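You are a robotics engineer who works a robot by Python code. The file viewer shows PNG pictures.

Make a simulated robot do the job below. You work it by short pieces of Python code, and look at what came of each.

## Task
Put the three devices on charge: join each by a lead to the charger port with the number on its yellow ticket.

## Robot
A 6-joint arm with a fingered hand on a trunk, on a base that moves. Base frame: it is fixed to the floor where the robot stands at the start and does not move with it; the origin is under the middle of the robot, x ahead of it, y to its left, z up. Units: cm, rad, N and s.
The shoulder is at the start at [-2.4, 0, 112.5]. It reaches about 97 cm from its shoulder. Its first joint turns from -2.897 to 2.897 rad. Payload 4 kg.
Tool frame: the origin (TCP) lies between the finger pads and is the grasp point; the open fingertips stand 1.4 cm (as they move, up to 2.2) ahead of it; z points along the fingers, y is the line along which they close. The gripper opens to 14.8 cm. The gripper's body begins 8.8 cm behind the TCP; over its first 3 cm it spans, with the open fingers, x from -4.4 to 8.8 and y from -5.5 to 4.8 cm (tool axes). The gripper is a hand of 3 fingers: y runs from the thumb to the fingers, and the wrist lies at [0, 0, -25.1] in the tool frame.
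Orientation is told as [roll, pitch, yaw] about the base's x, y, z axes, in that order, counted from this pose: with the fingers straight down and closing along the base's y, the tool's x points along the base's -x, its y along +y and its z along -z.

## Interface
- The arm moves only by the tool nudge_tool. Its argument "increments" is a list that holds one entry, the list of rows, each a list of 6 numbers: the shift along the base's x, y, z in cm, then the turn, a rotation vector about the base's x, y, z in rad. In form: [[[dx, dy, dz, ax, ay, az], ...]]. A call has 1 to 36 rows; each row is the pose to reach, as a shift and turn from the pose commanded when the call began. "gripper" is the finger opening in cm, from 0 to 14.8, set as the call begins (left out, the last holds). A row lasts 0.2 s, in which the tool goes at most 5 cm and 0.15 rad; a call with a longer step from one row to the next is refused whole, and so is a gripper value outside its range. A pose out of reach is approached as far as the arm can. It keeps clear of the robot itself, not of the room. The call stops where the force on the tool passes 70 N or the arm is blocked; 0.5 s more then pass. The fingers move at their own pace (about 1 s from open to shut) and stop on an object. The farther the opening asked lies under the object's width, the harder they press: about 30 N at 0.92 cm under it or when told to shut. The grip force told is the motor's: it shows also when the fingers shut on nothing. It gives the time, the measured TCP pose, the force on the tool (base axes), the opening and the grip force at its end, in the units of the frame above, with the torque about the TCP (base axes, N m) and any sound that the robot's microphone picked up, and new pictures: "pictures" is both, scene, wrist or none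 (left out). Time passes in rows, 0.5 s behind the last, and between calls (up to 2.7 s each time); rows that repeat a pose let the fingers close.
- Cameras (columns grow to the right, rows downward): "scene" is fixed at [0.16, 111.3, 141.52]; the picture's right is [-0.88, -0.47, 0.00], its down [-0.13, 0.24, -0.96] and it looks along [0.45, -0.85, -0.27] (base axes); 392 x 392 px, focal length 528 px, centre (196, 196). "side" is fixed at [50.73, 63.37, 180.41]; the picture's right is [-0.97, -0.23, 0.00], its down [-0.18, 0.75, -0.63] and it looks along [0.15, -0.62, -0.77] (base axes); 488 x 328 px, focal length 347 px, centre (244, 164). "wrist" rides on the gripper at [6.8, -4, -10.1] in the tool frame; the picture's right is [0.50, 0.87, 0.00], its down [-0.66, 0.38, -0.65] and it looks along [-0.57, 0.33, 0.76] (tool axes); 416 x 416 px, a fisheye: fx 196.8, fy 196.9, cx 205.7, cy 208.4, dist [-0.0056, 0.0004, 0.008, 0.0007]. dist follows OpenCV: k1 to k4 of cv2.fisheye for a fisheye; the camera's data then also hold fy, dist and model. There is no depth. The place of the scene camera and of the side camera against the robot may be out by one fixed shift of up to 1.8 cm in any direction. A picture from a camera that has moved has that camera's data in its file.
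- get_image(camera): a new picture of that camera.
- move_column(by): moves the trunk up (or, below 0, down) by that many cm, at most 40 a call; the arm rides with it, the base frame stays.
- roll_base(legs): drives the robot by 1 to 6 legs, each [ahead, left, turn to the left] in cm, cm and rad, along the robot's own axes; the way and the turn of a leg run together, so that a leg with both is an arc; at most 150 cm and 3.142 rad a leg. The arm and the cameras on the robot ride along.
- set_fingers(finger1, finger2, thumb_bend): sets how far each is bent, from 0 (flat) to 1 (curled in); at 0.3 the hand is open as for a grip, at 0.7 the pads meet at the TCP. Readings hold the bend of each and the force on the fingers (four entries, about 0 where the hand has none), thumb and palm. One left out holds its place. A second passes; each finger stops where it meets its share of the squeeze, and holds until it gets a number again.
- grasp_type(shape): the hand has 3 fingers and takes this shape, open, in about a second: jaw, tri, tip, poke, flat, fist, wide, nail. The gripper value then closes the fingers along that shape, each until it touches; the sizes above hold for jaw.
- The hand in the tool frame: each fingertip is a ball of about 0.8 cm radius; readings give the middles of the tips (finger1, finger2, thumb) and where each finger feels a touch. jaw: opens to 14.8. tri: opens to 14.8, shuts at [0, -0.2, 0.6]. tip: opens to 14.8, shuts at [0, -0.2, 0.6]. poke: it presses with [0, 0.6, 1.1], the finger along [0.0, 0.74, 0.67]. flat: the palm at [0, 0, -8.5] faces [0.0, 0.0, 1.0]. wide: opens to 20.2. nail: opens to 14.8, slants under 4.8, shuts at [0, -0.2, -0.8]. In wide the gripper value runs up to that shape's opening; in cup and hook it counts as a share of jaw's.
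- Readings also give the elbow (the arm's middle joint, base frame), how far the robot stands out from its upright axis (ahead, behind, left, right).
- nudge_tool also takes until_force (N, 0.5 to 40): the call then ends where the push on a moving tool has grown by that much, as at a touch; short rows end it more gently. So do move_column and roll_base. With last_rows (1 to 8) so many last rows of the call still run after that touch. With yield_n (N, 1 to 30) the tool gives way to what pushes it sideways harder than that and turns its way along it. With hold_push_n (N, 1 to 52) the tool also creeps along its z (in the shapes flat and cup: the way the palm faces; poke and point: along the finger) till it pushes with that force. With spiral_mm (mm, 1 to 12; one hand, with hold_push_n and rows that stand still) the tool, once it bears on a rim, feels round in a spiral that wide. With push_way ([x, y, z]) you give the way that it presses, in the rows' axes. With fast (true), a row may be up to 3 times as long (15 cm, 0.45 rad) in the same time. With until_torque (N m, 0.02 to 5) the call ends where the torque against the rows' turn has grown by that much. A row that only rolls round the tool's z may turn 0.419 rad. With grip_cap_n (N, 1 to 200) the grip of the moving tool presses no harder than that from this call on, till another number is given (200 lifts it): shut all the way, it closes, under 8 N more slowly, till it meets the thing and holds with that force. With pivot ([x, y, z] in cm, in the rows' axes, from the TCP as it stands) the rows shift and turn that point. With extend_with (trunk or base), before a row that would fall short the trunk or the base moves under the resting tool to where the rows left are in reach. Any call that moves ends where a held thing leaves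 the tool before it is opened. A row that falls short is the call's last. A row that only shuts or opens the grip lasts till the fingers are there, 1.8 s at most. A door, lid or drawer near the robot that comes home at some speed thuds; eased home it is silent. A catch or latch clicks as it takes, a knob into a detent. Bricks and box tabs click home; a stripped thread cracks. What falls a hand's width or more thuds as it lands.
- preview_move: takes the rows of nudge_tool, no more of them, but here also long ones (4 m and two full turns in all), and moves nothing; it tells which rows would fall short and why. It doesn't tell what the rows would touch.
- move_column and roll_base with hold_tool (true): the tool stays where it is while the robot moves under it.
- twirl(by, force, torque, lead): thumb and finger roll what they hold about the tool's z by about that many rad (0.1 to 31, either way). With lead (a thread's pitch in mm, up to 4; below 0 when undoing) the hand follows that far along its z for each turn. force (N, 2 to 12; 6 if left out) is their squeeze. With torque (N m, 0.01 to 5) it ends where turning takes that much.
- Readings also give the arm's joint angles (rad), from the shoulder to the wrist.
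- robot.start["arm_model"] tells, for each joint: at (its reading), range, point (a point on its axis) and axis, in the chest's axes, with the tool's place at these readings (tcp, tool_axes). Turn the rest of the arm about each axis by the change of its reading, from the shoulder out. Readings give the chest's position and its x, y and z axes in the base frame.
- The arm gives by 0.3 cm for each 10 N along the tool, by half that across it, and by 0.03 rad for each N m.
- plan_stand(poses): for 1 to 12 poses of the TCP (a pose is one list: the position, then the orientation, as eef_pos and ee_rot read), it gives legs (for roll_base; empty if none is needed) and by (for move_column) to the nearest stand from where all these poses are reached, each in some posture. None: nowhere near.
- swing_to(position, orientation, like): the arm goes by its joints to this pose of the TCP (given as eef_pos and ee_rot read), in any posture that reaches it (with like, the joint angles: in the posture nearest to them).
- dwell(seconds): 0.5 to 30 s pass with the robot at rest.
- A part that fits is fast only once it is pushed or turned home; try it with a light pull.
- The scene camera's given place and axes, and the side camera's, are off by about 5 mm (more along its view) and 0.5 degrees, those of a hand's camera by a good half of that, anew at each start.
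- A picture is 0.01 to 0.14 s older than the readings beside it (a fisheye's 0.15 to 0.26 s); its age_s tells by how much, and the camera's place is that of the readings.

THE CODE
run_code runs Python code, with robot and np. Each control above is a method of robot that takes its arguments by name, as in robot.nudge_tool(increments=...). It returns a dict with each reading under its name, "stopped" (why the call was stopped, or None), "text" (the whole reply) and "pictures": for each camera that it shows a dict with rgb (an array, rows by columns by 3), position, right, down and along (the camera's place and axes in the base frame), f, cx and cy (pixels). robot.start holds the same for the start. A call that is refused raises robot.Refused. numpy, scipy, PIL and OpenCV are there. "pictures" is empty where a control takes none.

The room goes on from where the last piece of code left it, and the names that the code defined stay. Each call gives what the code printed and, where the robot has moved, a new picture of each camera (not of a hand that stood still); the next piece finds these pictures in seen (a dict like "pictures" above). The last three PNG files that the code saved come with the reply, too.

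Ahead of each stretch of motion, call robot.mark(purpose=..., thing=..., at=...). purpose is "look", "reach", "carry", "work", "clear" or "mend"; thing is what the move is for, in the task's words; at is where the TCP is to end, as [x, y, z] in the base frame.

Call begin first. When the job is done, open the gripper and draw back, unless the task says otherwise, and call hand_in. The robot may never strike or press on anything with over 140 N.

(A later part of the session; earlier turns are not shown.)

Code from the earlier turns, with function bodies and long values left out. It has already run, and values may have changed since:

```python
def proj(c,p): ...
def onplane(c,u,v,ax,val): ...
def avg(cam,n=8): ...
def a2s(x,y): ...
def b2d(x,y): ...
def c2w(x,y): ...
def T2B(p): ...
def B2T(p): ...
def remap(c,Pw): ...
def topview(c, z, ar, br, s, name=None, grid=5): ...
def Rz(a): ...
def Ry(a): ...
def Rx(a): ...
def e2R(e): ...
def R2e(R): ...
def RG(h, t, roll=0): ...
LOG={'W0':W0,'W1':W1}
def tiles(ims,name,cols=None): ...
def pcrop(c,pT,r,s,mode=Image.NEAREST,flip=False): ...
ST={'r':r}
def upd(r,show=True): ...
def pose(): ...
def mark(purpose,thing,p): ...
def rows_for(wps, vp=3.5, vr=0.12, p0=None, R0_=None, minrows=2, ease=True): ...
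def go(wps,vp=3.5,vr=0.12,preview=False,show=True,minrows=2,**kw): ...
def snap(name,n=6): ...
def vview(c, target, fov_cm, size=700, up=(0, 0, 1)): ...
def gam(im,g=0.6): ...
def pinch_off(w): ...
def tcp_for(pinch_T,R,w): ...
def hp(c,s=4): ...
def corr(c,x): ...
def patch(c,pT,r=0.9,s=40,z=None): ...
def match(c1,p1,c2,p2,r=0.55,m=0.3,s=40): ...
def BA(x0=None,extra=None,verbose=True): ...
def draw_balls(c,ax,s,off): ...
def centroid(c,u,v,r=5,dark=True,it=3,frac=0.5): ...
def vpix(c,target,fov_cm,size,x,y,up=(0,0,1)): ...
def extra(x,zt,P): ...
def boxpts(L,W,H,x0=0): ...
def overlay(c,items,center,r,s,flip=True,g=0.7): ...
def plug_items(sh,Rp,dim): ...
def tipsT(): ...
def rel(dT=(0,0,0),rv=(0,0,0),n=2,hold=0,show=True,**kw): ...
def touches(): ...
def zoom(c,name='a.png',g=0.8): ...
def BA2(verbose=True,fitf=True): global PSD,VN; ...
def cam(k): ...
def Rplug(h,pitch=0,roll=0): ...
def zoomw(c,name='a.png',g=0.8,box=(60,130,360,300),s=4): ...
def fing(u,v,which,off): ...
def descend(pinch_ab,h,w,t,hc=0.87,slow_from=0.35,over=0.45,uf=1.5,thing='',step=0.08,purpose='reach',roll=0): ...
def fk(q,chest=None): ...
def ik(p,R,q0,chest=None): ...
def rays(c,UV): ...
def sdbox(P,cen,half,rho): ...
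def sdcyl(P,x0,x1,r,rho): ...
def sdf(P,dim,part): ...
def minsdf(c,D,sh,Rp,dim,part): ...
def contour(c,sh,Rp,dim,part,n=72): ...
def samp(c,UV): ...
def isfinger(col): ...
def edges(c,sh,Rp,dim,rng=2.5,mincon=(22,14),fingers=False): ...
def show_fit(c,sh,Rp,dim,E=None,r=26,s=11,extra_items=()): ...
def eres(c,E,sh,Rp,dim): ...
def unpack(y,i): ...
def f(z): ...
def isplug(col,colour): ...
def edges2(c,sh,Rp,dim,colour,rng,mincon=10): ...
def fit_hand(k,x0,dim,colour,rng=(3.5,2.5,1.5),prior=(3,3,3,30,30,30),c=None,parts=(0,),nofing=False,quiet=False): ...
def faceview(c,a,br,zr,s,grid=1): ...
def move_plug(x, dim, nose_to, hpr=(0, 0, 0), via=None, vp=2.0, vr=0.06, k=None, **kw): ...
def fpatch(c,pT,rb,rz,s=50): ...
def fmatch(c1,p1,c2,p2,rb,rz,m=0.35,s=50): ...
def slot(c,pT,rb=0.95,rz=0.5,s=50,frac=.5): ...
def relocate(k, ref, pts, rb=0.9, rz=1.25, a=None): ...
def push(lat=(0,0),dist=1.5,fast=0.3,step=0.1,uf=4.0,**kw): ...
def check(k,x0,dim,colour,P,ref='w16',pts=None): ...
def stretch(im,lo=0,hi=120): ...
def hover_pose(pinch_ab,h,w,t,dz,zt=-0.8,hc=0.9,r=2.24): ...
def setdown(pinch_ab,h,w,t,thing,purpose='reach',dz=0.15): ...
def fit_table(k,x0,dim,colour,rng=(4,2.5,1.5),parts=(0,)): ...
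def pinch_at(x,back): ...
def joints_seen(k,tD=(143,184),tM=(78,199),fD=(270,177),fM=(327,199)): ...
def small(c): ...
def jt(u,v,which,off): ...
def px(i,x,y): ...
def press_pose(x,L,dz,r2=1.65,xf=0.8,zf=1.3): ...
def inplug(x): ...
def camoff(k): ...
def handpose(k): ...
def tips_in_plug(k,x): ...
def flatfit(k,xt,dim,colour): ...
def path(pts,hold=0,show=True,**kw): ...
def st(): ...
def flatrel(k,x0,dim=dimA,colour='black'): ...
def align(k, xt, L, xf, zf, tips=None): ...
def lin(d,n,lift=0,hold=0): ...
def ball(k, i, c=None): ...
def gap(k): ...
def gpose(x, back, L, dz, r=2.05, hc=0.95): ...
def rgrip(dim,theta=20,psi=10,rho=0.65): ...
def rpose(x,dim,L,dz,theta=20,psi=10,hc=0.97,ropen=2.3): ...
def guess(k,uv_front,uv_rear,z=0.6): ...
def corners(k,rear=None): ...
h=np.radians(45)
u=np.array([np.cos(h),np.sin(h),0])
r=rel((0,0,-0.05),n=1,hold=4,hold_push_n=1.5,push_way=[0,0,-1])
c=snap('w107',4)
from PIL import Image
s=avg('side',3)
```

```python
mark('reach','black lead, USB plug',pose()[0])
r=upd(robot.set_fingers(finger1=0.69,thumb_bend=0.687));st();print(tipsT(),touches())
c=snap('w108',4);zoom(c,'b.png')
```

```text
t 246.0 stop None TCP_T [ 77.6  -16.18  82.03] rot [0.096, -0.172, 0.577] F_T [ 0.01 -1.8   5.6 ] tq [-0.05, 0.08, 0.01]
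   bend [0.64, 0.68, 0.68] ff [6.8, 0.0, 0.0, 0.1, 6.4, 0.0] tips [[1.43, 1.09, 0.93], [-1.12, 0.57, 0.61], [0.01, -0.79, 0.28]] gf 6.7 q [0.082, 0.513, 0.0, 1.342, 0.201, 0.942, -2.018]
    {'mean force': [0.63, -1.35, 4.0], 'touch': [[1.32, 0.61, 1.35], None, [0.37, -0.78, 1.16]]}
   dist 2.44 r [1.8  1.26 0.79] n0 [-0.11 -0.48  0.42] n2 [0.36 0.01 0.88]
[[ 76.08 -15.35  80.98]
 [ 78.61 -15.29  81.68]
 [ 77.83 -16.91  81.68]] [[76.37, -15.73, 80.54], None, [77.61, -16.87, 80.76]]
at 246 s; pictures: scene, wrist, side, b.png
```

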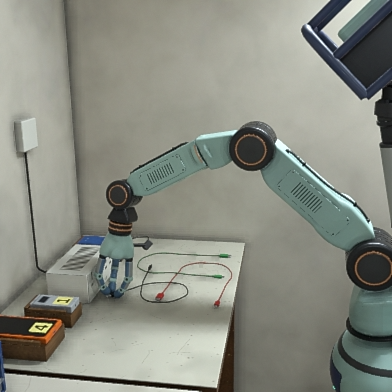

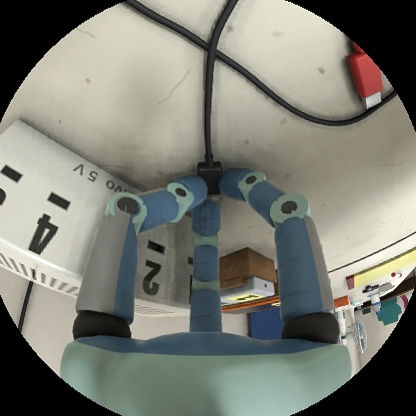

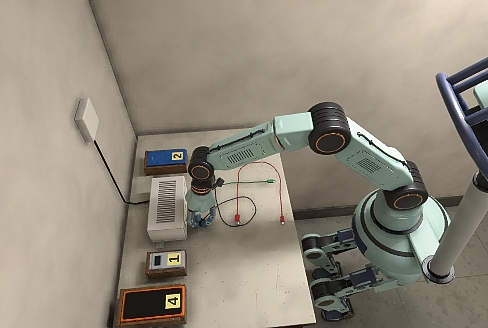

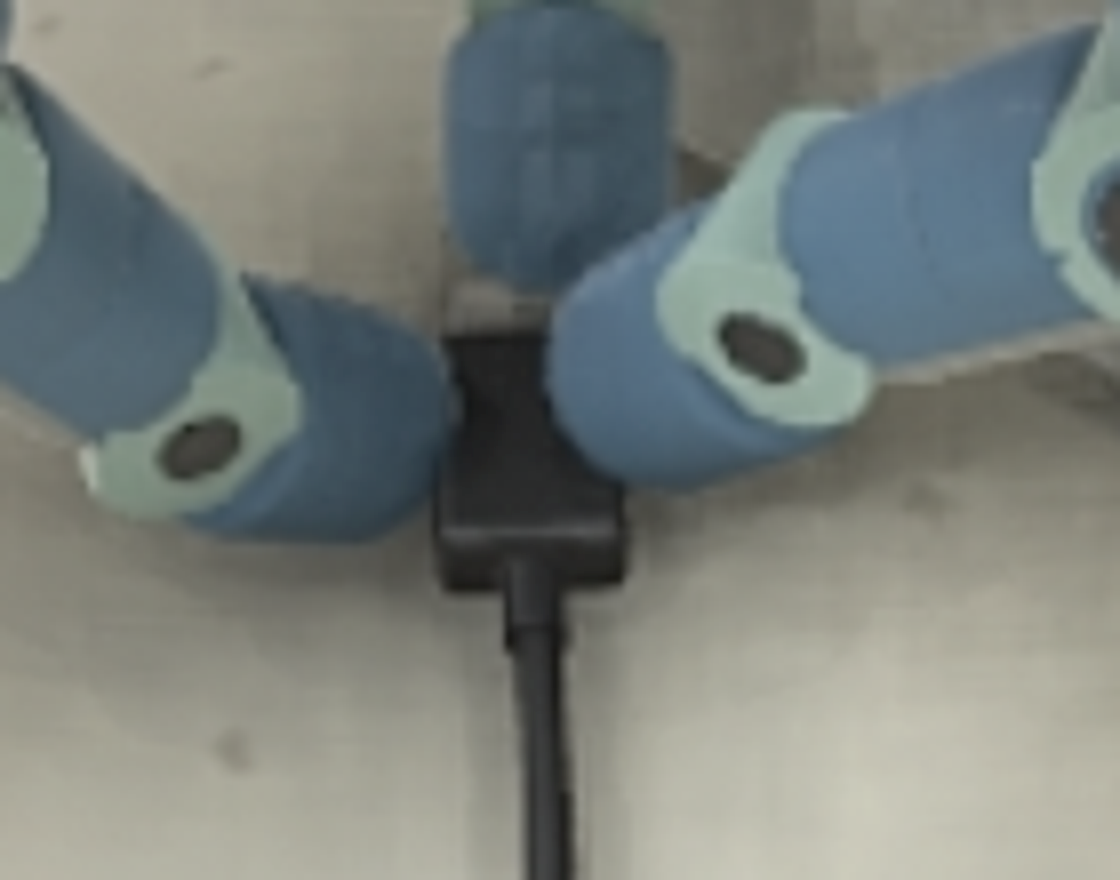

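```python
for k,c in LOG.items():
    try:
        p=B2T(c['position']);al=B2T(c['along'])
        t=B2T(c['tcp']) if 'tcp' in c else None
        print(k,np.round(p,1),np.round(al,2),None if t is None else np.round(t,2))
    except Exception as e: print(k,type(c),e)
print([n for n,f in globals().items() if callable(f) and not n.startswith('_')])
```

```text
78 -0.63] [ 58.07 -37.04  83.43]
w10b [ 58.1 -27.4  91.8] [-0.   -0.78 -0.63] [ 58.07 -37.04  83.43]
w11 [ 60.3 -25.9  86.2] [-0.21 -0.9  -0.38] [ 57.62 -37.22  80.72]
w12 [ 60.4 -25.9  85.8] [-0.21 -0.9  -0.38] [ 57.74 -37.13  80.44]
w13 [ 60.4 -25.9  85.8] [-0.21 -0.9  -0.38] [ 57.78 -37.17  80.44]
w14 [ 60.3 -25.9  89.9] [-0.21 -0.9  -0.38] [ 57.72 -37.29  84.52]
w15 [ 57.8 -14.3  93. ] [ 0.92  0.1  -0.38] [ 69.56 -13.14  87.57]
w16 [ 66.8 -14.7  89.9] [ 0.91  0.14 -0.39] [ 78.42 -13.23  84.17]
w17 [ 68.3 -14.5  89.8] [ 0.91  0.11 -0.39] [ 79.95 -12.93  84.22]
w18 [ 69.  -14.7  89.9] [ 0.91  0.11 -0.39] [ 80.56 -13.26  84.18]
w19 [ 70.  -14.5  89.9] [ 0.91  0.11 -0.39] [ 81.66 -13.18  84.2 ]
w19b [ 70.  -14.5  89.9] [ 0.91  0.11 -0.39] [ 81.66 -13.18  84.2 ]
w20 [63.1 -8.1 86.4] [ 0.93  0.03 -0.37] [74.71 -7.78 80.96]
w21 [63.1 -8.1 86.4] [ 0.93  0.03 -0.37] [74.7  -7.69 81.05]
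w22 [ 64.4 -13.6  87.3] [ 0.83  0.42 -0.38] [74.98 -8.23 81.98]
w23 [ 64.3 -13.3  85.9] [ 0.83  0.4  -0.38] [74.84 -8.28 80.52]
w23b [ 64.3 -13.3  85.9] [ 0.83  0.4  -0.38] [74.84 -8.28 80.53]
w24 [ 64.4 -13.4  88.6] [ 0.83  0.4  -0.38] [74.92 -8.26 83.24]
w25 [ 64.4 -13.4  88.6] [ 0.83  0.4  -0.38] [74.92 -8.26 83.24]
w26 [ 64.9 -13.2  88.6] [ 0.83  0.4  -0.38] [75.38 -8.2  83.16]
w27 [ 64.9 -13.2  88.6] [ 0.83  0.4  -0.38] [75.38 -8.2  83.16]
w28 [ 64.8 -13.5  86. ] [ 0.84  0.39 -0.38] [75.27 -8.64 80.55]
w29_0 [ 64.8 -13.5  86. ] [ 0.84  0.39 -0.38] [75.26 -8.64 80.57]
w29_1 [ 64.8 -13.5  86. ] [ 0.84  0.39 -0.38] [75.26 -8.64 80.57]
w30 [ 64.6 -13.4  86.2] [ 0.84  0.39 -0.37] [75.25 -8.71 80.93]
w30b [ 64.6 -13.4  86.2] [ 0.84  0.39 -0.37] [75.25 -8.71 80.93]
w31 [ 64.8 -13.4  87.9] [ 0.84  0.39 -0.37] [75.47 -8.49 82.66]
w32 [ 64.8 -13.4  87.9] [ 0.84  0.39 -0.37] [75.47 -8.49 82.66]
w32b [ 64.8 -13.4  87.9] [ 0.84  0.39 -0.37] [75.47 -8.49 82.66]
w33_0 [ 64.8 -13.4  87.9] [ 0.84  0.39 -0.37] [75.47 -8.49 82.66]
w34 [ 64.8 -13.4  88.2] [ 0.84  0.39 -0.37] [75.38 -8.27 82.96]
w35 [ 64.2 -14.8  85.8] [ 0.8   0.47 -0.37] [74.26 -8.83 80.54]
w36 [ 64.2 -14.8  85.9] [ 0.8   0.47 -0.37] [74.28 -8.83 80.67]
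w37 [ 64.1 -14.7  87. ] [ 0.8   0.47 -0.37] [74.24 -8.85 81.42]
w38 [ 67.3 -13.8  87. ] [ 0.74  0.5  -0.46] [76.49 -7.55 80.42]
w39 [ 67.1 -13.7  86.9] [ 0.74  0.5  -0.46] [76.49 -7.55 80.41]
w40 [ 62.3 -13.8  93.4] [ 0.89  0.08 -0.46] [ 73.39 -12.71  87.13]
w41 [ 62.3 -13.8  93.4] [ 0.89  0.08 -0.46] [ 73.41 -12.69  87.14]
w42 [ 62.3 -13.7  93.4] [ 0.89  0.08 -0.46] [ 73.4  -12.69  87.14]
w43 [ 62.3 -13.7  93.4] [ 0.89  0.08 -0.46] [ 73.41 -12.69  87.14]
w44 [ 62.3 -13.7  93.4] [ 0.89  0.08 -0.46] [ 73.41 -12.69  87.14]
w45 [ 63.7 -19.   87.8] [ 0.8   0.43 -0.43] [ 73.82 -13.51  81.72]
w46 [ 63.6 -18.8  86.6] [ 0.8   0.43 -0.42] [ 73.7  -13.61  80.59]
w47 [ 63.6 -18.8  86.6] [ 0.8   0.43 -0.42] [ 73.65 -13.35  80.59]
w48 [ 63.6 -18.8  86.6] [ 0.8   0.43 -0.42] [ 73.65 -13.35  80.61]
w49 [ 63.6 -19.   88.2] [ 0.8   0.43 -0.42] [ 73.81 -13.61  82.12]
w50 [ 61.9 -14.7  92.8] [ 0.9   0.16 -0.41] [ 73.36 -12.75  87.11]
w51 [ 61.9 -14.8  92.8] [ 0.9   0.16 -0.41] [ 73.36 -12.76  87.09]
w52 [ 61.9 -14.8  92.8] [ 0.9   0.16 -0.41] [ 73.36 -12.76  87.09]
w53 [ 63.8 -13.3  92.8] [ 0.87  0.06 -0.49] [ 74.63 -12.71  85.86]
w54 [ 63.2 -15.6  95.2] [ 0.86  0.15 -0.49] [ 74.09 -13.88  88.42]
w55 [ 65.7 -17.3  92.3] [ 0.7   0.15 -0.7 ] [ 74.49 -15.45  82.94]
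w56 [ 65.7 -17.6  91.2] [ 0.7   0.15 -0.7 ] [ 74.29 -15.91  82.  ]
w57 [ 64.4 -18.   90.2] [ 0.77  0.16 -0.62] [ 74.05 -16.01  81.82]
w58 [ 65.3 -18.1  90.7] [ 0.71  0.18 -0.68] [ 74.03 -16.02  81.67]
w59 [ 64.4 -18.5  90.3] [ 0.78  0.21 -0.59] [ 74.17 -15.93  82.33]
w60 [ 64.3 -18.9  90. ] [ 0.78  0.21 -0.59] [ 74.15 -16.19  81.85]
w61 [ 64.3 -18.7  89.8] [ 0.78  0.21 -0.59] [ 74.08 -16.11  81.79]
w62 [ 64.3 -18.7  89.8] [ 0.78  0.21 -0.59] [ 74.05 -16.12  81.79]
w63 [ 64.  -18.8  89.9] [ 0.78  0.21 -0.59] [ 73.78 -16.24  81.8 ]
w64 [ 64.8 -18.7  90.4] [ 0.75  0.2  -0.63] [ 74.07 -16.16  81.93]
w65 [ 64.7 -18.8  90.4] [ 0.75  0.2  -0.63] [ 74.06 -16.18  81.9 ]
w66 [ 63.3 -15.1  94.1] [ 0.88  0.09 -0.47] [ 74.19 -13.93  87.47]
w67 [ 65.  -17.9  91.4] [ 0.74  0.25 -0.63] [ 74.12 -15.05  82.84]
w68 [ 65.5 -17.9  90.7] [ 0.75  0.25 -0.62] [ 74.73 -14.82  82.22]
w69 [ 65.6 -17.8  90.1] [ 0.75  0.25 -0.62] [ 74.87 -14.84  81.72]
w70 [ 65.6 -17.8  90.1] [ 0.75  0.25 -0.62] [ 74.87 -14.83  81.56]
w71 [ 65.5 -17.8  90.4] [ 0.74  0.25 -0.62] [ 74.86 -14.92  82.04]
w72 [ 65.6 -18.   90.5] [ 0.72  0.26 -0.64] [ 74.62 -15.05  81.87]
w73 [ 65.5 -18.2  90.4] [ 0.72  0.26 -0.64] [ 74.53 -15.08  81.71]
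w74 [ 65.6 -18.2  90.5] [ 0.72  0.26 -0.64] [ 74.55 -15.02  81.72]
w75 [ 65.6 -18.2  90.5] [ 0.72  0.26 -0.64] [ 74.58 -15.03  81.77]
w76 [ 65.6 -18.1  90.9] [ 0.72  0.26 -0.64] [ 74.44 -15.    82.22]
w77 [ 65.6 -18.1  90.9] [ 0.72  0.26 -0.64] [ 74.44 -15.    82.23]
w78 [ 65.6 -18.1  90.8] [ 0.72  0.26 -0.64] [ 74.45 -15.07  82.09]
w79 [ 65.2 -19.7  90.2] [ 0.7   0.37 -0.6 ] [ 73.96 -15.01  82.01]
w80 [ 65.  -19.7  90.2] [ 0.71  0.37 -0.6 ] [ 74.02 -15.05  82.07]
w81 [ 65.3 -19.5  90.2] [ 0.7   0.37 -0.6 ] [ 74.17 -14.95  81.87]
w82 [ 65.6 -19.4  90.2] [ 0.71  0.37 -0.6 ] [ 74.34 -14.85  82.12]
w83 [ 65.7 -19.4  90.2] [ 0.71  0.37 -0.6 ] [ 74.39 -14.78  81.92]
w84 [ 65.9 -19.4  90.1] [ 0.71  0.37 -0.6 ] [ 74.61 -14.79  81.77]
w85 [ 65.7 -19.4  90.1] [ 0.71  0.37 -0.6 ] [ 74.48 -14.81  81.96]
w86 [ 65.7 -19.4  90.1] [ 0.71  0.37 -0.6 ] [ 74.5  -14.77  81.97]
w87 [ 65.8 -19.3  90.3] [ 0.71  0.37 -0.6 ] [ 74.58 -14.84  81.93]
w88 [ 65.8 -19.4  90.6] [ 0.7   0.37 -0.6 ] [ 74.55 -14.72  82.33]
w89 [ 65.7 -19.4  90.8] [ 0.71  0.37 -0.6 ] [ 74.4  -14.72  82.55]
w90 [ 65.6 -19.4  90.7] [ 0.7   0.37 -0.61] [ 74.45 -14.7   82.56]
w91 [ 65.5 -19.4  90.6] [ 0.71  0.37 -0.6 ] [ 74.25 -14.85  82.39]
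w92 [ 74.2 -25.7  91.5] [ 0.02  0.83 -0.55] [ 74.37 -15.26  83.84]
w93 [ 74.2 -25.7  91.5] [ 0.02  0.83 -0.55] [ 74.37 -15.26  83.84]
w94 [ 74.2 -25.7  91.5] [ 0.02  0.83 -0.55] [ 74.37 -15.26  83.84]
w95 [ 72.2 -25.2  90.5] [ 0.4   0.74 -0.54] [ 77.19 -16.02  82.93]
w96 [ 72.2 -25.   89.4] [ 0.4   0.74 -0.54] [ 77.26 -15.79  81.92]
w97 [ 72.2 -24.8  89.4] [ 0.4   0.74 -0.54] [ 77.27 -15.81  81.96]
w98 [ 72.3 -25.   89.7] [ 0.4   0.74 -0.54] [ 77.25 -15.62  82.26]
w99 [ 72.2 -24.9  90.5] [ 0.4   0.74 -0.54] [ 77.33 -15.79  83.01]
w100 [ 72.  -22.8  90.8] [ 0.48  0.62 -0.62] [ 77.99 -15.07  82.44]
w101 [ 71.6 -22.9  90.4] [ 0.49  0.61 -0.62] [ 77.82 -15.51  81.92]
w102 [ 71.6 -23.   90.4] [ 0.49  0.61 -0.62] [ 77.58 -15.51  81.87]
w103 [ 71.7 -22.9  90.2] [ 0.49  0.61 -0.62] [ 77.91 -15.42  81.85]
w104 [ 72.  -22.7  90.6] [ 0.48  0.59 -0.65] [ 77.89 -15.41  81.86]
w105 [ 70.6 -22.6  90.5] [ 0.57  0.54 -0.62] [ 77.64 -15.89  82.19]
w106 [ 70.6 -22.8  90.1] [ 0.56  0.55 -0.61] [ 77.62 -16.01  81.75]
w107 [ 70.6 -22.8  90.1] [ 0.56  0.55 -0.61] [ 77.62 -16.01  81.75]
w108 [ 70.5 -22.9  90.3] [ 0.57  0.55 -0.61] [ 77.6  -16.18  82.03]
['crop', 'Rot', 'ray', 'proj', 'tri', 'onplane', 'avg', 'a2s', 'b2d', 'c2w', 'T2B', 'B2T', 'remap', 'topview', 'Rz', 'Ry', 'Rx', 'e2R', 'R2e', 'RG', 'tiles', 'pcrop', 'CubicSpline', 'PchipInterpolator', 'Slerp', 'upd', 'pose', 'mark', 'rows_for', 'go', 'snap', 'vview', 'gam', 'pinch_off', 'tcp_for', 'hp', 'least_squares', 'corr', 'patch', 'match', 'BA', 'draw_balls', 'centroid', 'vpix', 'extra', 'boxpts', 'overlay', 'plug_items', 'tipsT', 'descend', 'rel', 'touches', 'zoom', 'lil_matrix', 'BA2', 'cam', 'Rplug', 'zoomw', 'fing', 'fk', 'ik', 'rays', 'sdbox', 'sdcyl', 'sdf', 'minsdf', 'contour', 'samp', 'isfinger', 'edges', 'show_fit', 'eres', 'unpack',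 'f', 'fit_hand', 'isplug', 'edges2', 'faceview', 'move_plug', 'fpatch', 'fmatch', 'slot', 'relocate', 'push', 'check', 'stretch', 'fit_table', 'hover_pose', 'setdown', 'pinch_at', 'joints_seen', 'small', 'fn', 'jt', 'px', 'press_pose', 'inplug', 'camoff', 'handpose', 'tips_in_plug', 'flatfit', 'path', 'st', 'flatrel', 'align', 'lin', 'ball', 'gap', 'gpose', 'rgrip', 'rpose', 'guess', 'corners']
at 246 s; pictures: none, as the robot has not moved
```

```python
ims=[]
for k in ['w16','w17','w18','w19b']:
    zoom(LOG[k],'t.png');ims.append(Image.open('t.png').copy().resize((700,550)))
W=Image.new('RGB',(1400,1100))
for i,im in enumerate(ims):W.paste(im,((i%2)*700,(i//2)*550))
W.save('a.png')
for k in ['w16','w17','w18','w19b']:print(k,LOG[k].get('tips'))
Image.fromarray(np.clip(LOG['w18']['rgb'],0,255).astype(np.uint8)).resize((1040,1040),Image.BICUBIC).save('b.png')
import os;os.remove('t.png')
```

```text
w16 [[ 1.25  0.84 -0.96]
 [-8.7   4.96 -0.58]
 [ 0.05 -1.77 -0.97]]
w17 [[ 1.25  0.84 -0.96]
 [-8.7   4.96 -0.58]
 [ 0.05 -1.77 -0.97]]
w18 [[ 1.31  0.72 -0.89]
 [-8.7   4.96 -0.58]
 [-0.04 -1.84 -0.94]]
w19b [[ 1.31  0.72 -0.89]
 [-8.7   4.96 -0.58]
 [ 0.05 -1.77 -0.86]]
at 246 s; pictures: a.png, b.png
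```

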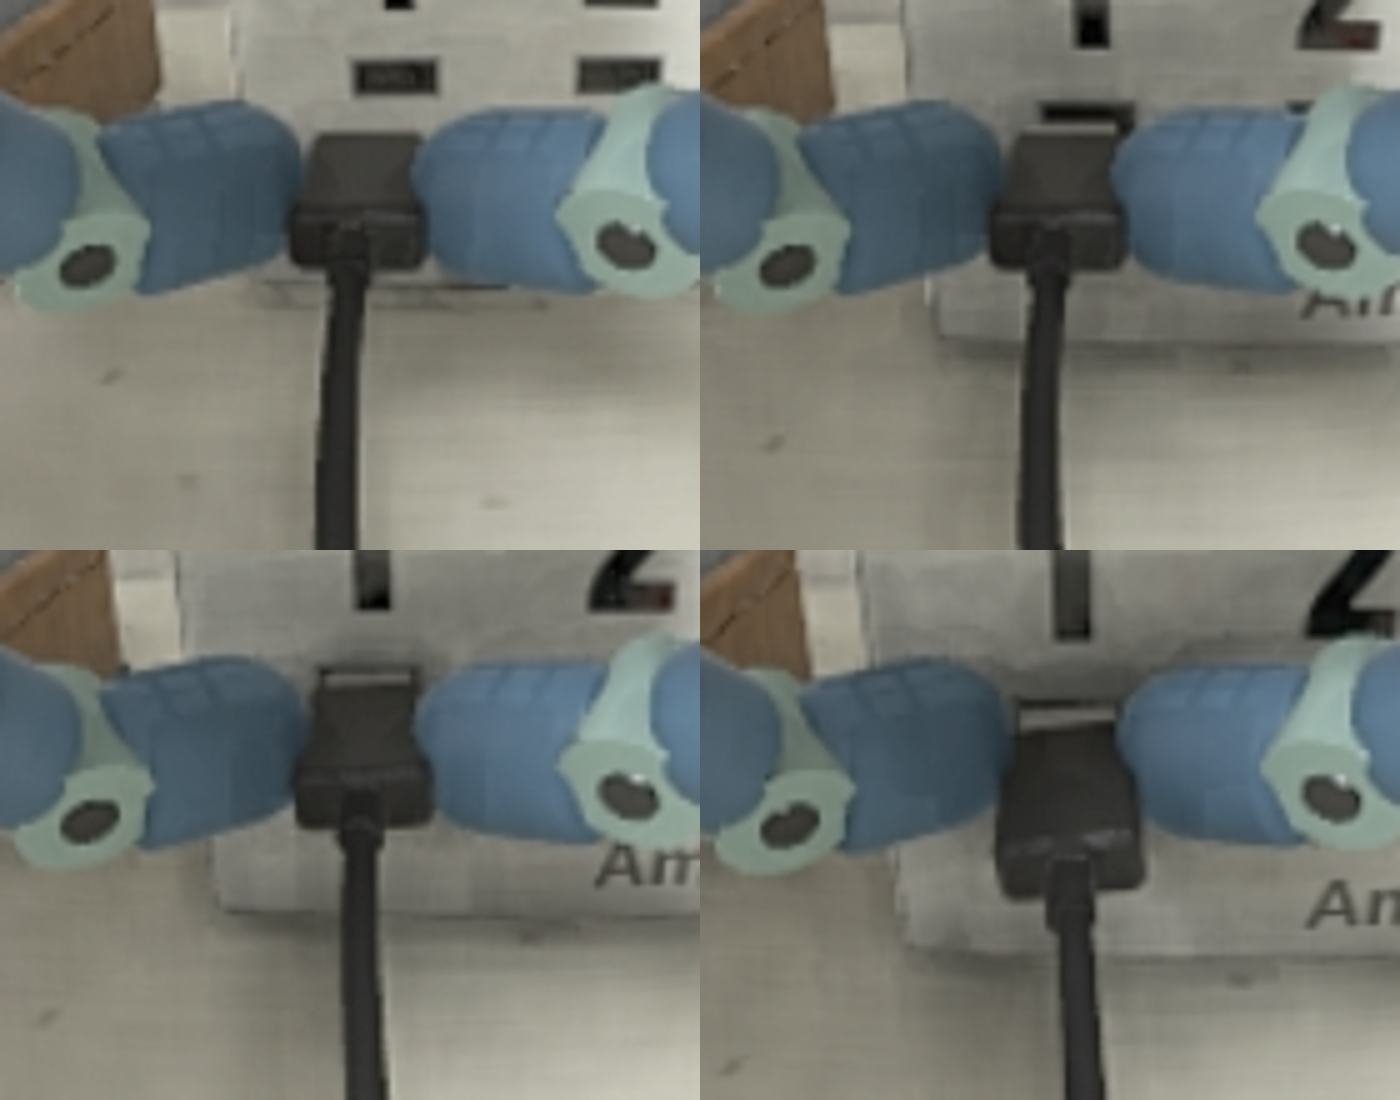

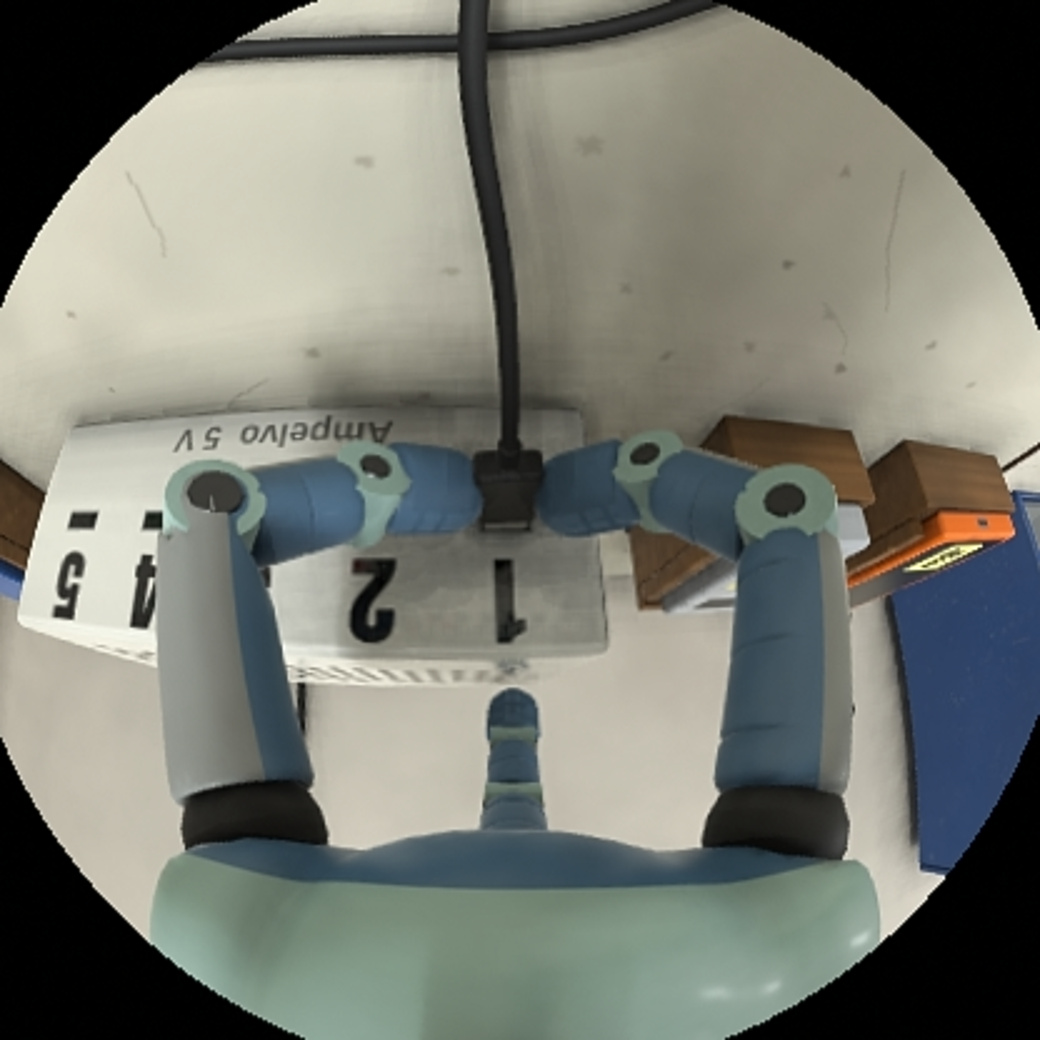

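```python
from PIL import ImageDraw
def sheet(keys,name,cols=4,w=350,h=275):
    W=Image.new('RGB',(cols*w,((len(keys)+cols-1)//cols)*h))
    for i,k in enumerate(keys):
        c=LOG[k]
        im=gam(Image.fromarray(np.ascontiguousarray(np.clip(c['rgb'],0,255).astype(np.uint8)[::-1,::-1])).crop((140,180,280,290)).resize((w,h),Image.BICUBIC),0.8)
        ImageDraw.Draw(im).text((4,4),k,fill=(255,255,0))
        W.paste(im,((i%cols)*w,(i//cols)*h))
    W.save(name)
K1=['w11','w12','w14','w15','w23','w24','w25','w26','w27','w28','w30','w31','w32','w33_0','w34','w35']
K2=['w36','w37','w38','w39','w40','w41','w42','w43','w44','w46','w47','w48','w49','w50','w51','w53']
sheet(K1,'a.png');sheet(K2,'b.png')
for k in K1+K2:print(k,LOG[k]['tips'].tolist())
```

```text
w11 [[1.87, 1.14, -0.76], [-2.01, 1.06, -0.83], [0.02, -2.24, -0.82]]
w12 [[1.2, 1.05, -0.85], [-0.69, 0.43, -1.26], [-0.06, -1.62, -0.9]]
w14 [[1.25, 0.84, -0.96], [-3.4, 1.94, 0.05], [0.0, -1.72, -0.89]]
w15 [[1.25, 0.84, -0.96], [-7.94, 4.59, -0.31], [0.05, -1.77, -0.97]]
w23 [[0.58, 1.27, -0.88], [-0.41, 0.23, -1.55], [0.03, -1.61, -1.07]]
w24 [[1.2, 0.83, -1.85], [-7.34, 4.27, -0.22], [0.05, 2.23, -2.76]]
w25 [[2.5, 1.52, -0.87], [-2.64, 1.48, -0.75], [0.04, -2.97, -0.81]]
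w26 [[1.84, 0.98, -0.9], [-7.56, 4.39, -0.38], [0.06, -2.25, -0.79]]
w27 [[1.84, 0.98, -0.9], [-8.9, 5.17, -0.79], [0.06, -2.25, -0.79]]
w28 [[1.44, 0.89, -0.67], [-9.61, 5.66, -1.35], [0.03, -1.85, -0.82]]
w30 [[1.32, 0.99, -0.29], [-9.61, 5.66, -1.35], [0.06, -1.42, -0.43]]
w31 [[1.16, 0.77, -0.49], [-9.61, 5.66, -1.35], [-0.07, -1.71, -0.11]]
w32 [[0.98, 0.92, -0.19], [-9.61, 5.66, -1.35], [0.1, -1.69, 0.29]]
w33_0 [[0.64, 0.3, -0.4], [-9.61, 5.66, -1.35], [-0.03, -1.1, 0.3]]
w34 [[2.47, 1.34, -0.77], [-2.4, 1.38, -0.88], [-0.01, -3.03, -0.84]]
w35 [[1.37, 0.79, -0.84], [-1.3, 0.81, -0.92], [0.0, -1.58, -0.91]]
w36 [[0.8, 0.44, -0.8], [-0.5, 0.37, -0.89], [0.0, -0.87, -0.82]]
w37 [[2.05, 1.19, -0.82], [-2.04, 1.19, -0.79], [0.02, -2.35, -0.73]]
w38 [[2.05, 1.19, -0.82], [-2.04, 1.19, -0.79], [0.02, -2.35, -0.73]]
w39 [[1.32, 0.9, -0.85], [-0.79, 0.49, -1.12], [-0.02, -1.77, -0.86]]
w40 [[1.56, 0.84, -0.78], [-1.0, 0.62, -0.96], [0.07, -1.67, -0.78]]
w41 [[1.48, 0.83, -0.79], [-2.7, 1.59, -0.12], [0.01, -1.82, -0.75]]
w42 [[1.46, 0.91, -0.78], [-0.88, 0.45, -0.71], [0.0, -2.02, -0.72]]
w43 [[0.78, 0.45, -0.57], [-0.45, 0.29, -0.72], [0.03, -0.87, -0.71]]
w44 [[0.78, 0.45, -0.57], [-0.45, 0.29, -0.72], [0.03, -0.87, -0.71]]
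w46 [[1.98, 1.22, -0.82], [-2.06, 1.16, -0.83], [-0.02, -2.27, -0.9]]
w47 [[1.12, 0.96, -0.92], [0.01, -0.01, -1.29], [-0.02, -1.7, -0.87]]
w48 [[1.14, 0.97, -0.84], [-1.49, 0.82, -0.39], [0.06, -1.65, -0.76]]
w49 [[1.21, 0.91, -0.89], [-1.79, 1.05, -0.18], [0.06, -1.65, -0.76]]
w50 [[0.96, 0.97, -0.97], [-5.83, 3.4, 0.19], [0.06, -1.65, -0.76]]
w51 [[0.99, 0.75, -1.12], [-9.64, 5.57, -1.43], [0.06, -1.65, -0.76]]
w53 [[1.07, 0.4, -1.27], [-9.85, 5.62, -1.37], [-0.01, -1.25, -1.06]]
at 246 s; pictures: a.png, b.png
```

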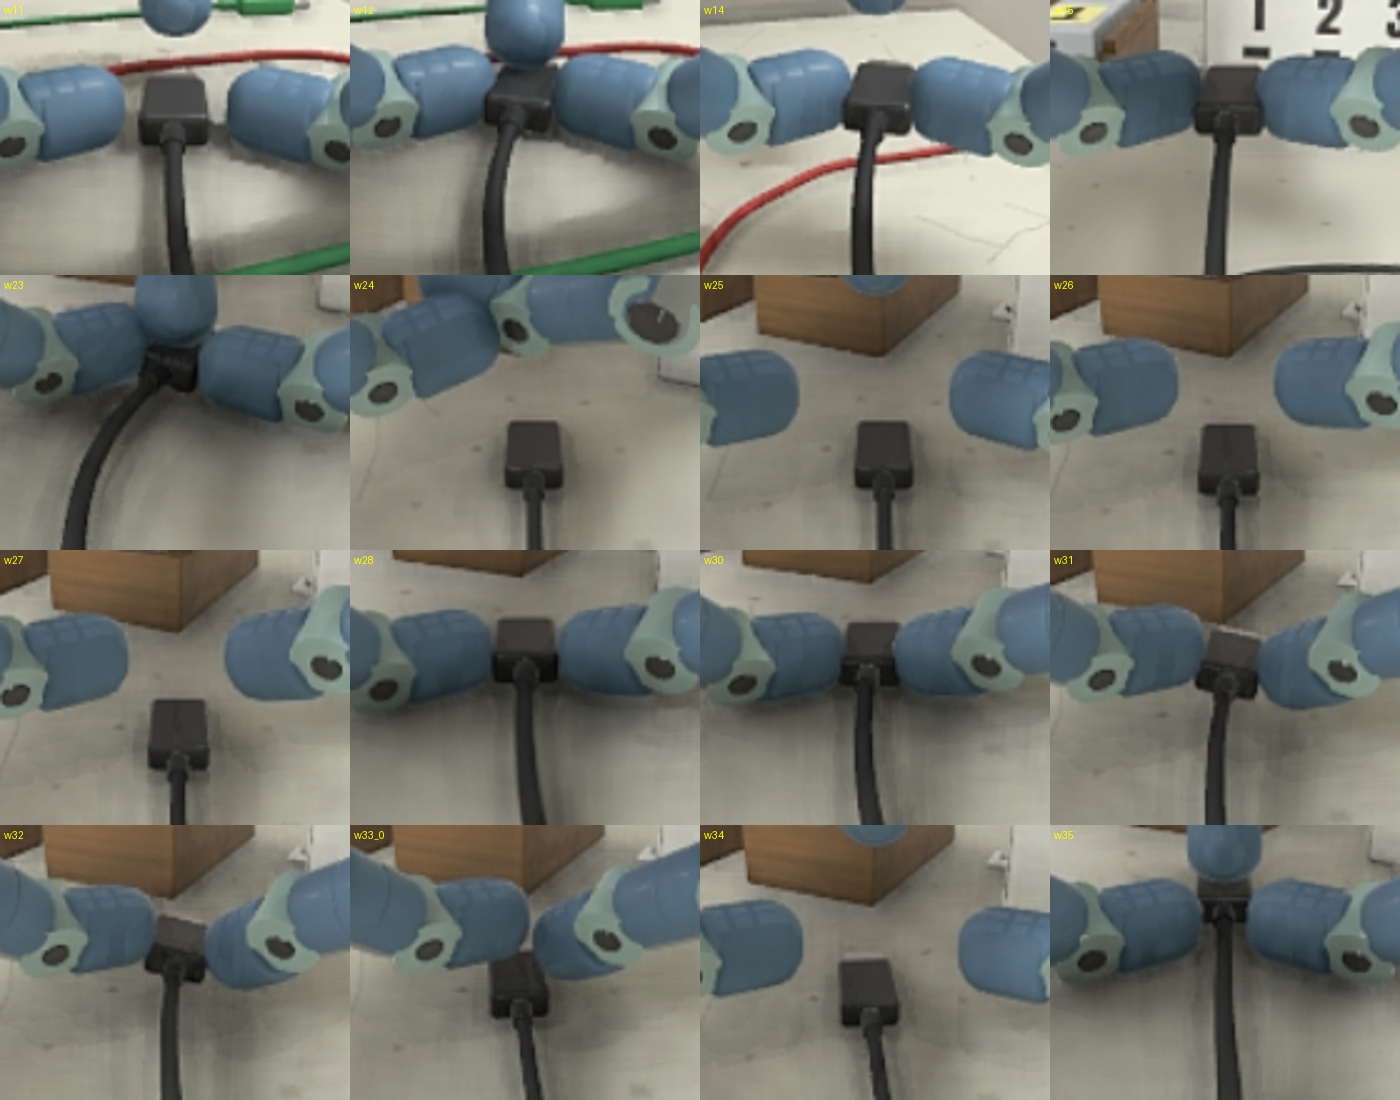

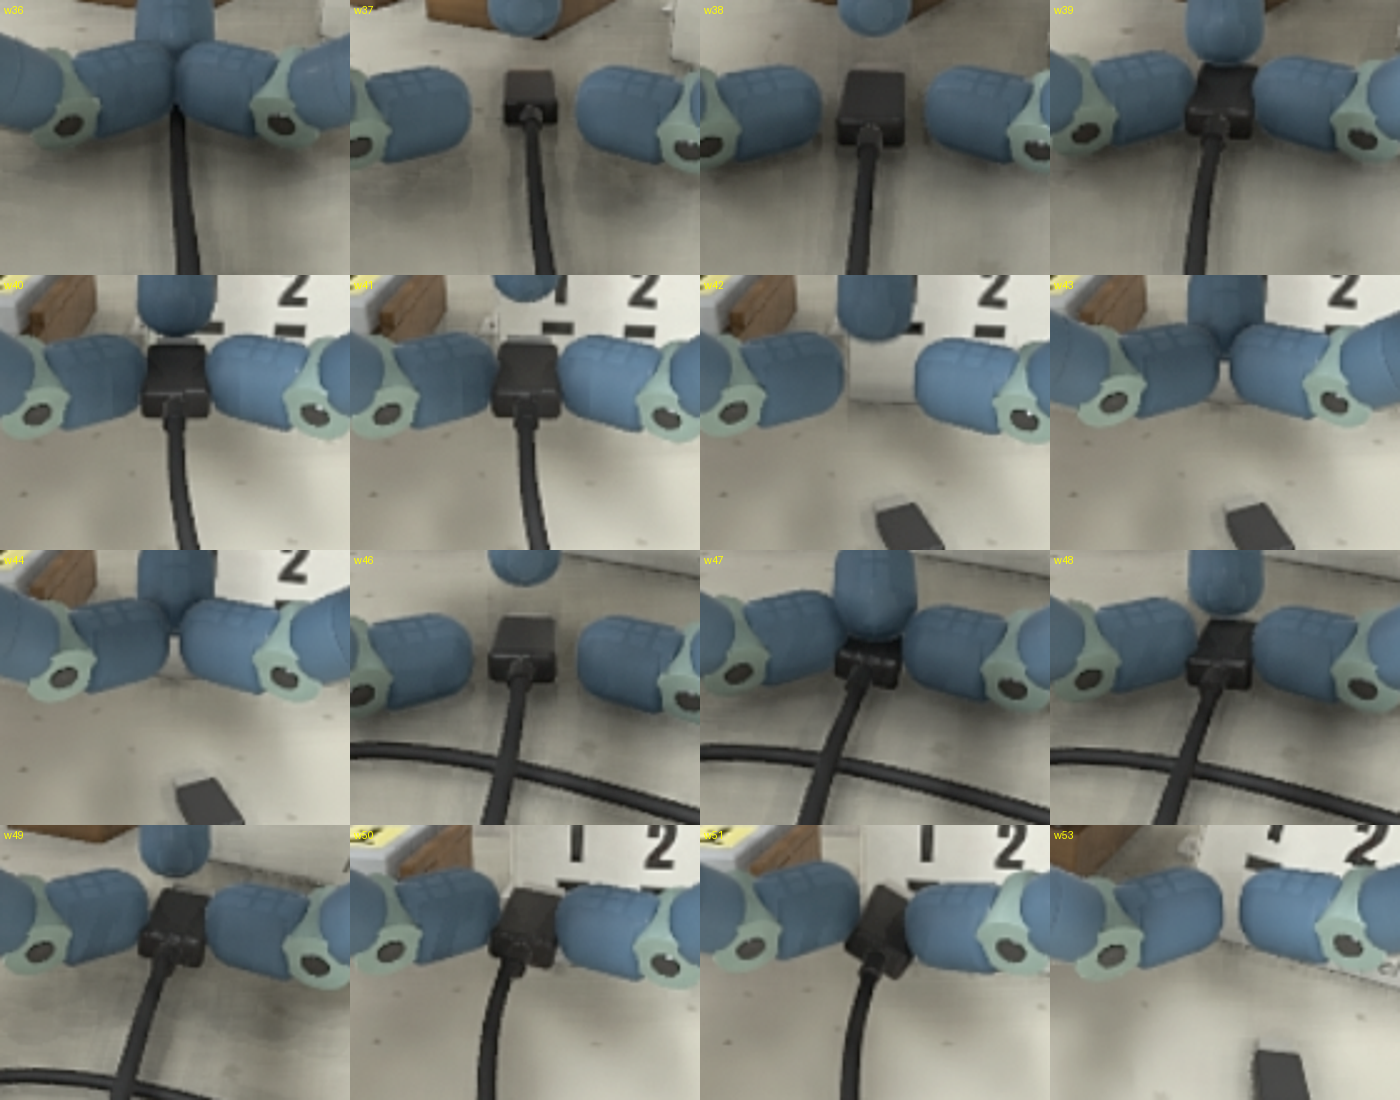

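```python
def portcrop(k,P,half=16,s=14,g=0.6):
    c=cam(k);uv=proj(c,T2B(np.array(P)));u0,v0=int(round(uv[0])),int(round(uv[1]))
    im=Image.fromarray(np.clip(c['rgb'],0,255).astype(np.uint8)).crop((u0-half,v0-half,u0+half,v0+half)).rotate(180).resize((2*half*s//1,2*half*s//1),Image.BICUBIC)
    im=gam(im,g);ImageDraw.Draw(im).text((4,4),k+' '+str(P[1]),fill=(255,0,0));return im
L=[('w16',-13.25),('w16',-16.85),('w19b',-24.05),('w107',-24.05),('w107',-16.85),('w107',-27.62),('w96',-16.85),('w101',-24.05),('w55',-20.45)]
W=Image.new('RGB',(448*3,448*3))
for i,(k,b) in enumerate(L):W.paste(portcrop(k,[81.66,b,84.23]),((i%3)*448,(i//3)*448))
W.save('a.png')
```

```text
at 246 s; pictures: a.png
```

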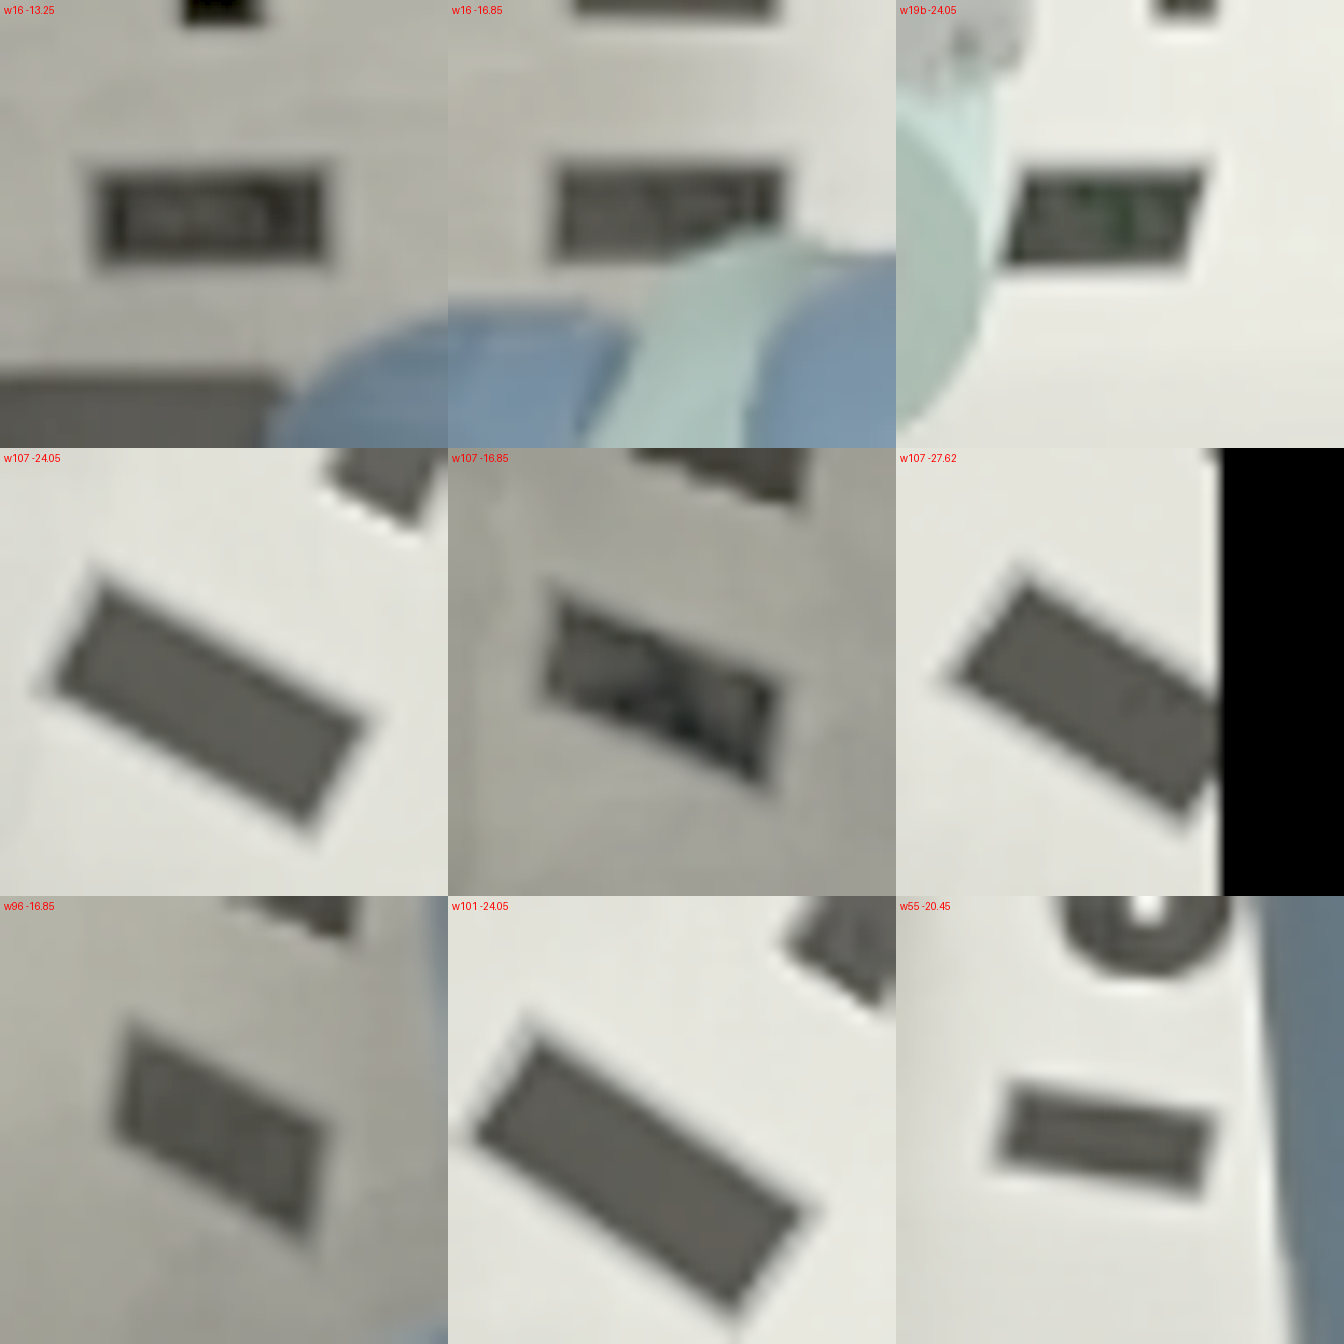

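```python
def bestviews(PT,n=4):
    out=[]
    for k,c in LOG.items():
        if not isinstance(c,dict) or 'rgb' not in c or not k.startswith('w'):continue
        try:c=cam(k)
        except Exception: pass
        d=T2B(np.array(PT,float))-c['position'];dist=np.linalg.norm(d);ang=np.degrees(np.arccos(d@c['along']/dist))
        if ang<58:
            uv=proj(c,T2B(np.array(PT,float)))
            if 8<uv[0]<408 and 8<uv[1]<330:out.append((round(dist,1),k,np.round(uv).astype(int).tolist()))
    return sorted(out)[:n]
for nm,P in dict(barrel=[71,-33,80.5],redsmall=[50.4,-14.7,80.3],greensmall=[51.6,-30.7,80.3],dev1=[81.8,-2,84.2],dev4=[81.8,10,84.2],dev2=[81.8,-42.4,84.2]).items():
    print(nm,bestviews(P,8))
```

```text
barrel [(np.float64(17.2), 'w9', [381, 168]), (np.float64(17.3), 'w8', [384, 165]), (np.float64(17.9), 'w10', [368, 144]), (np.float64(17.9), 'w10b', [368, 144]), (np.float64(18.2), 'w4', [375, 175]), (np.float64(18.2), 'w5', [375, 175]), (np.float64(18.2), 'w6', [374, 172]), (np.float64(18.2), 'w7', [376, 175])]
redsmall []
greensmall [(np.float64(11.2), 'w4', [101, 118]), (np.float64(11.2), 'w7', [101, 118]), (np.float64(11.3), 'w12', [62, 163]), (np.float64(11.3), 'w13', [61, 163]), (np.float64(11.3), 'w5', [102, 119]), (np.float64(11.3), 'w6', [100, 116]), (np.float64(11.4), 'w11', [65, 157]), (np.float64(11.4), 'w8', [92, 120])]
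dev1 [(np.float64(18.0), 'w19', [334, 203]), (np.float64(18.0), 'w19b', [334, 203]), (np.float64(18.8), 'w18', [328, 208]), (np.float64(18.9), 'w38', [222, 274]), (np.float64(19.0), 'w39', [221, 275]), (np.float64(19.1), 'w17', [322, 213]), (np.float64(19.8), 'w20', [260, 261]), (np.float64(19.8), 'w21', [260, 262])]
dev4 [(np.float64(26.1), 'w20', [350, 253]), (np.float64(26.1), 'w21', [350, 254]), (np.float64(27.7), 'w19', [397, 205]), (np.float64(27.7), 'w19b', [397, 205]), (np.float64(28.0), 'w38', [290, 277]), (np.float64(28.0), 'w39', [289, 278]), (np.float64(28.3), 'w18', [391, 208]), (np.float64(28.4), 'w17', [387, 212])]
dev2 [(np.float64(29.0), 'w10', [395, 238]), (np.float64(29.0), 'w10b', [395, 238]), (np.float64(29.6), 'w9', [393, 248]), (np.float64(29.8), 'w8', [394, 244]), (np.float64(30.7), 'w4', [382, 249]), (np.float64(30.7), 'w6', [382, 247]), (np.float64(30.8), 'w5', [382, 249]), (np.float64(30.8), 'w7', [383, 249])]
at 246 s; pictures: none, as the robot has not moved
```

```python
def pc(k,P,half=24,s=9,g=0.7,rot=180):
    c=cam(k);uv=proj(c,T2B(np.array(P,float)));u0,v0=int(round(uv[0])),int(round(uv[1]))
    im=Image.fromarray(np.clip(c['rgb'],0,255).astype(np.uint8)).crop((u0-half,v0-half,u0+half,v0+half)).rotate(rot).resize((432,432),Image.BICUBIC)
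    im=gam(im,g);ImageDraw.Draw(im).text((4,4),k+' '+str(P),fill=(255,0,0));return im
L=[('w9',[71,-33,80.5],36),('w4',[71,-33,80.5],36),('w10',[71,-33,80.5],36),('w4',[51.6,-30.7,80.3],45),('w12',[51.6,-30.7,80.3],45),('w38',[81.8,-2,84.2],16),('w20',[81.8,10,84.2],14),('w17',[81.8,10,84.2],14),('w4',[81.8,-42.4,84.2],14)]
W=Image.new('RGB',(432*3,432*3))
for i,(k,P,h) in enumerate(L):W.paste(pc(k,P,h),((i%3)*432,(i//3)*432))
W.save('a.png')
```

```text
at 246 s; pictures: a.png
```

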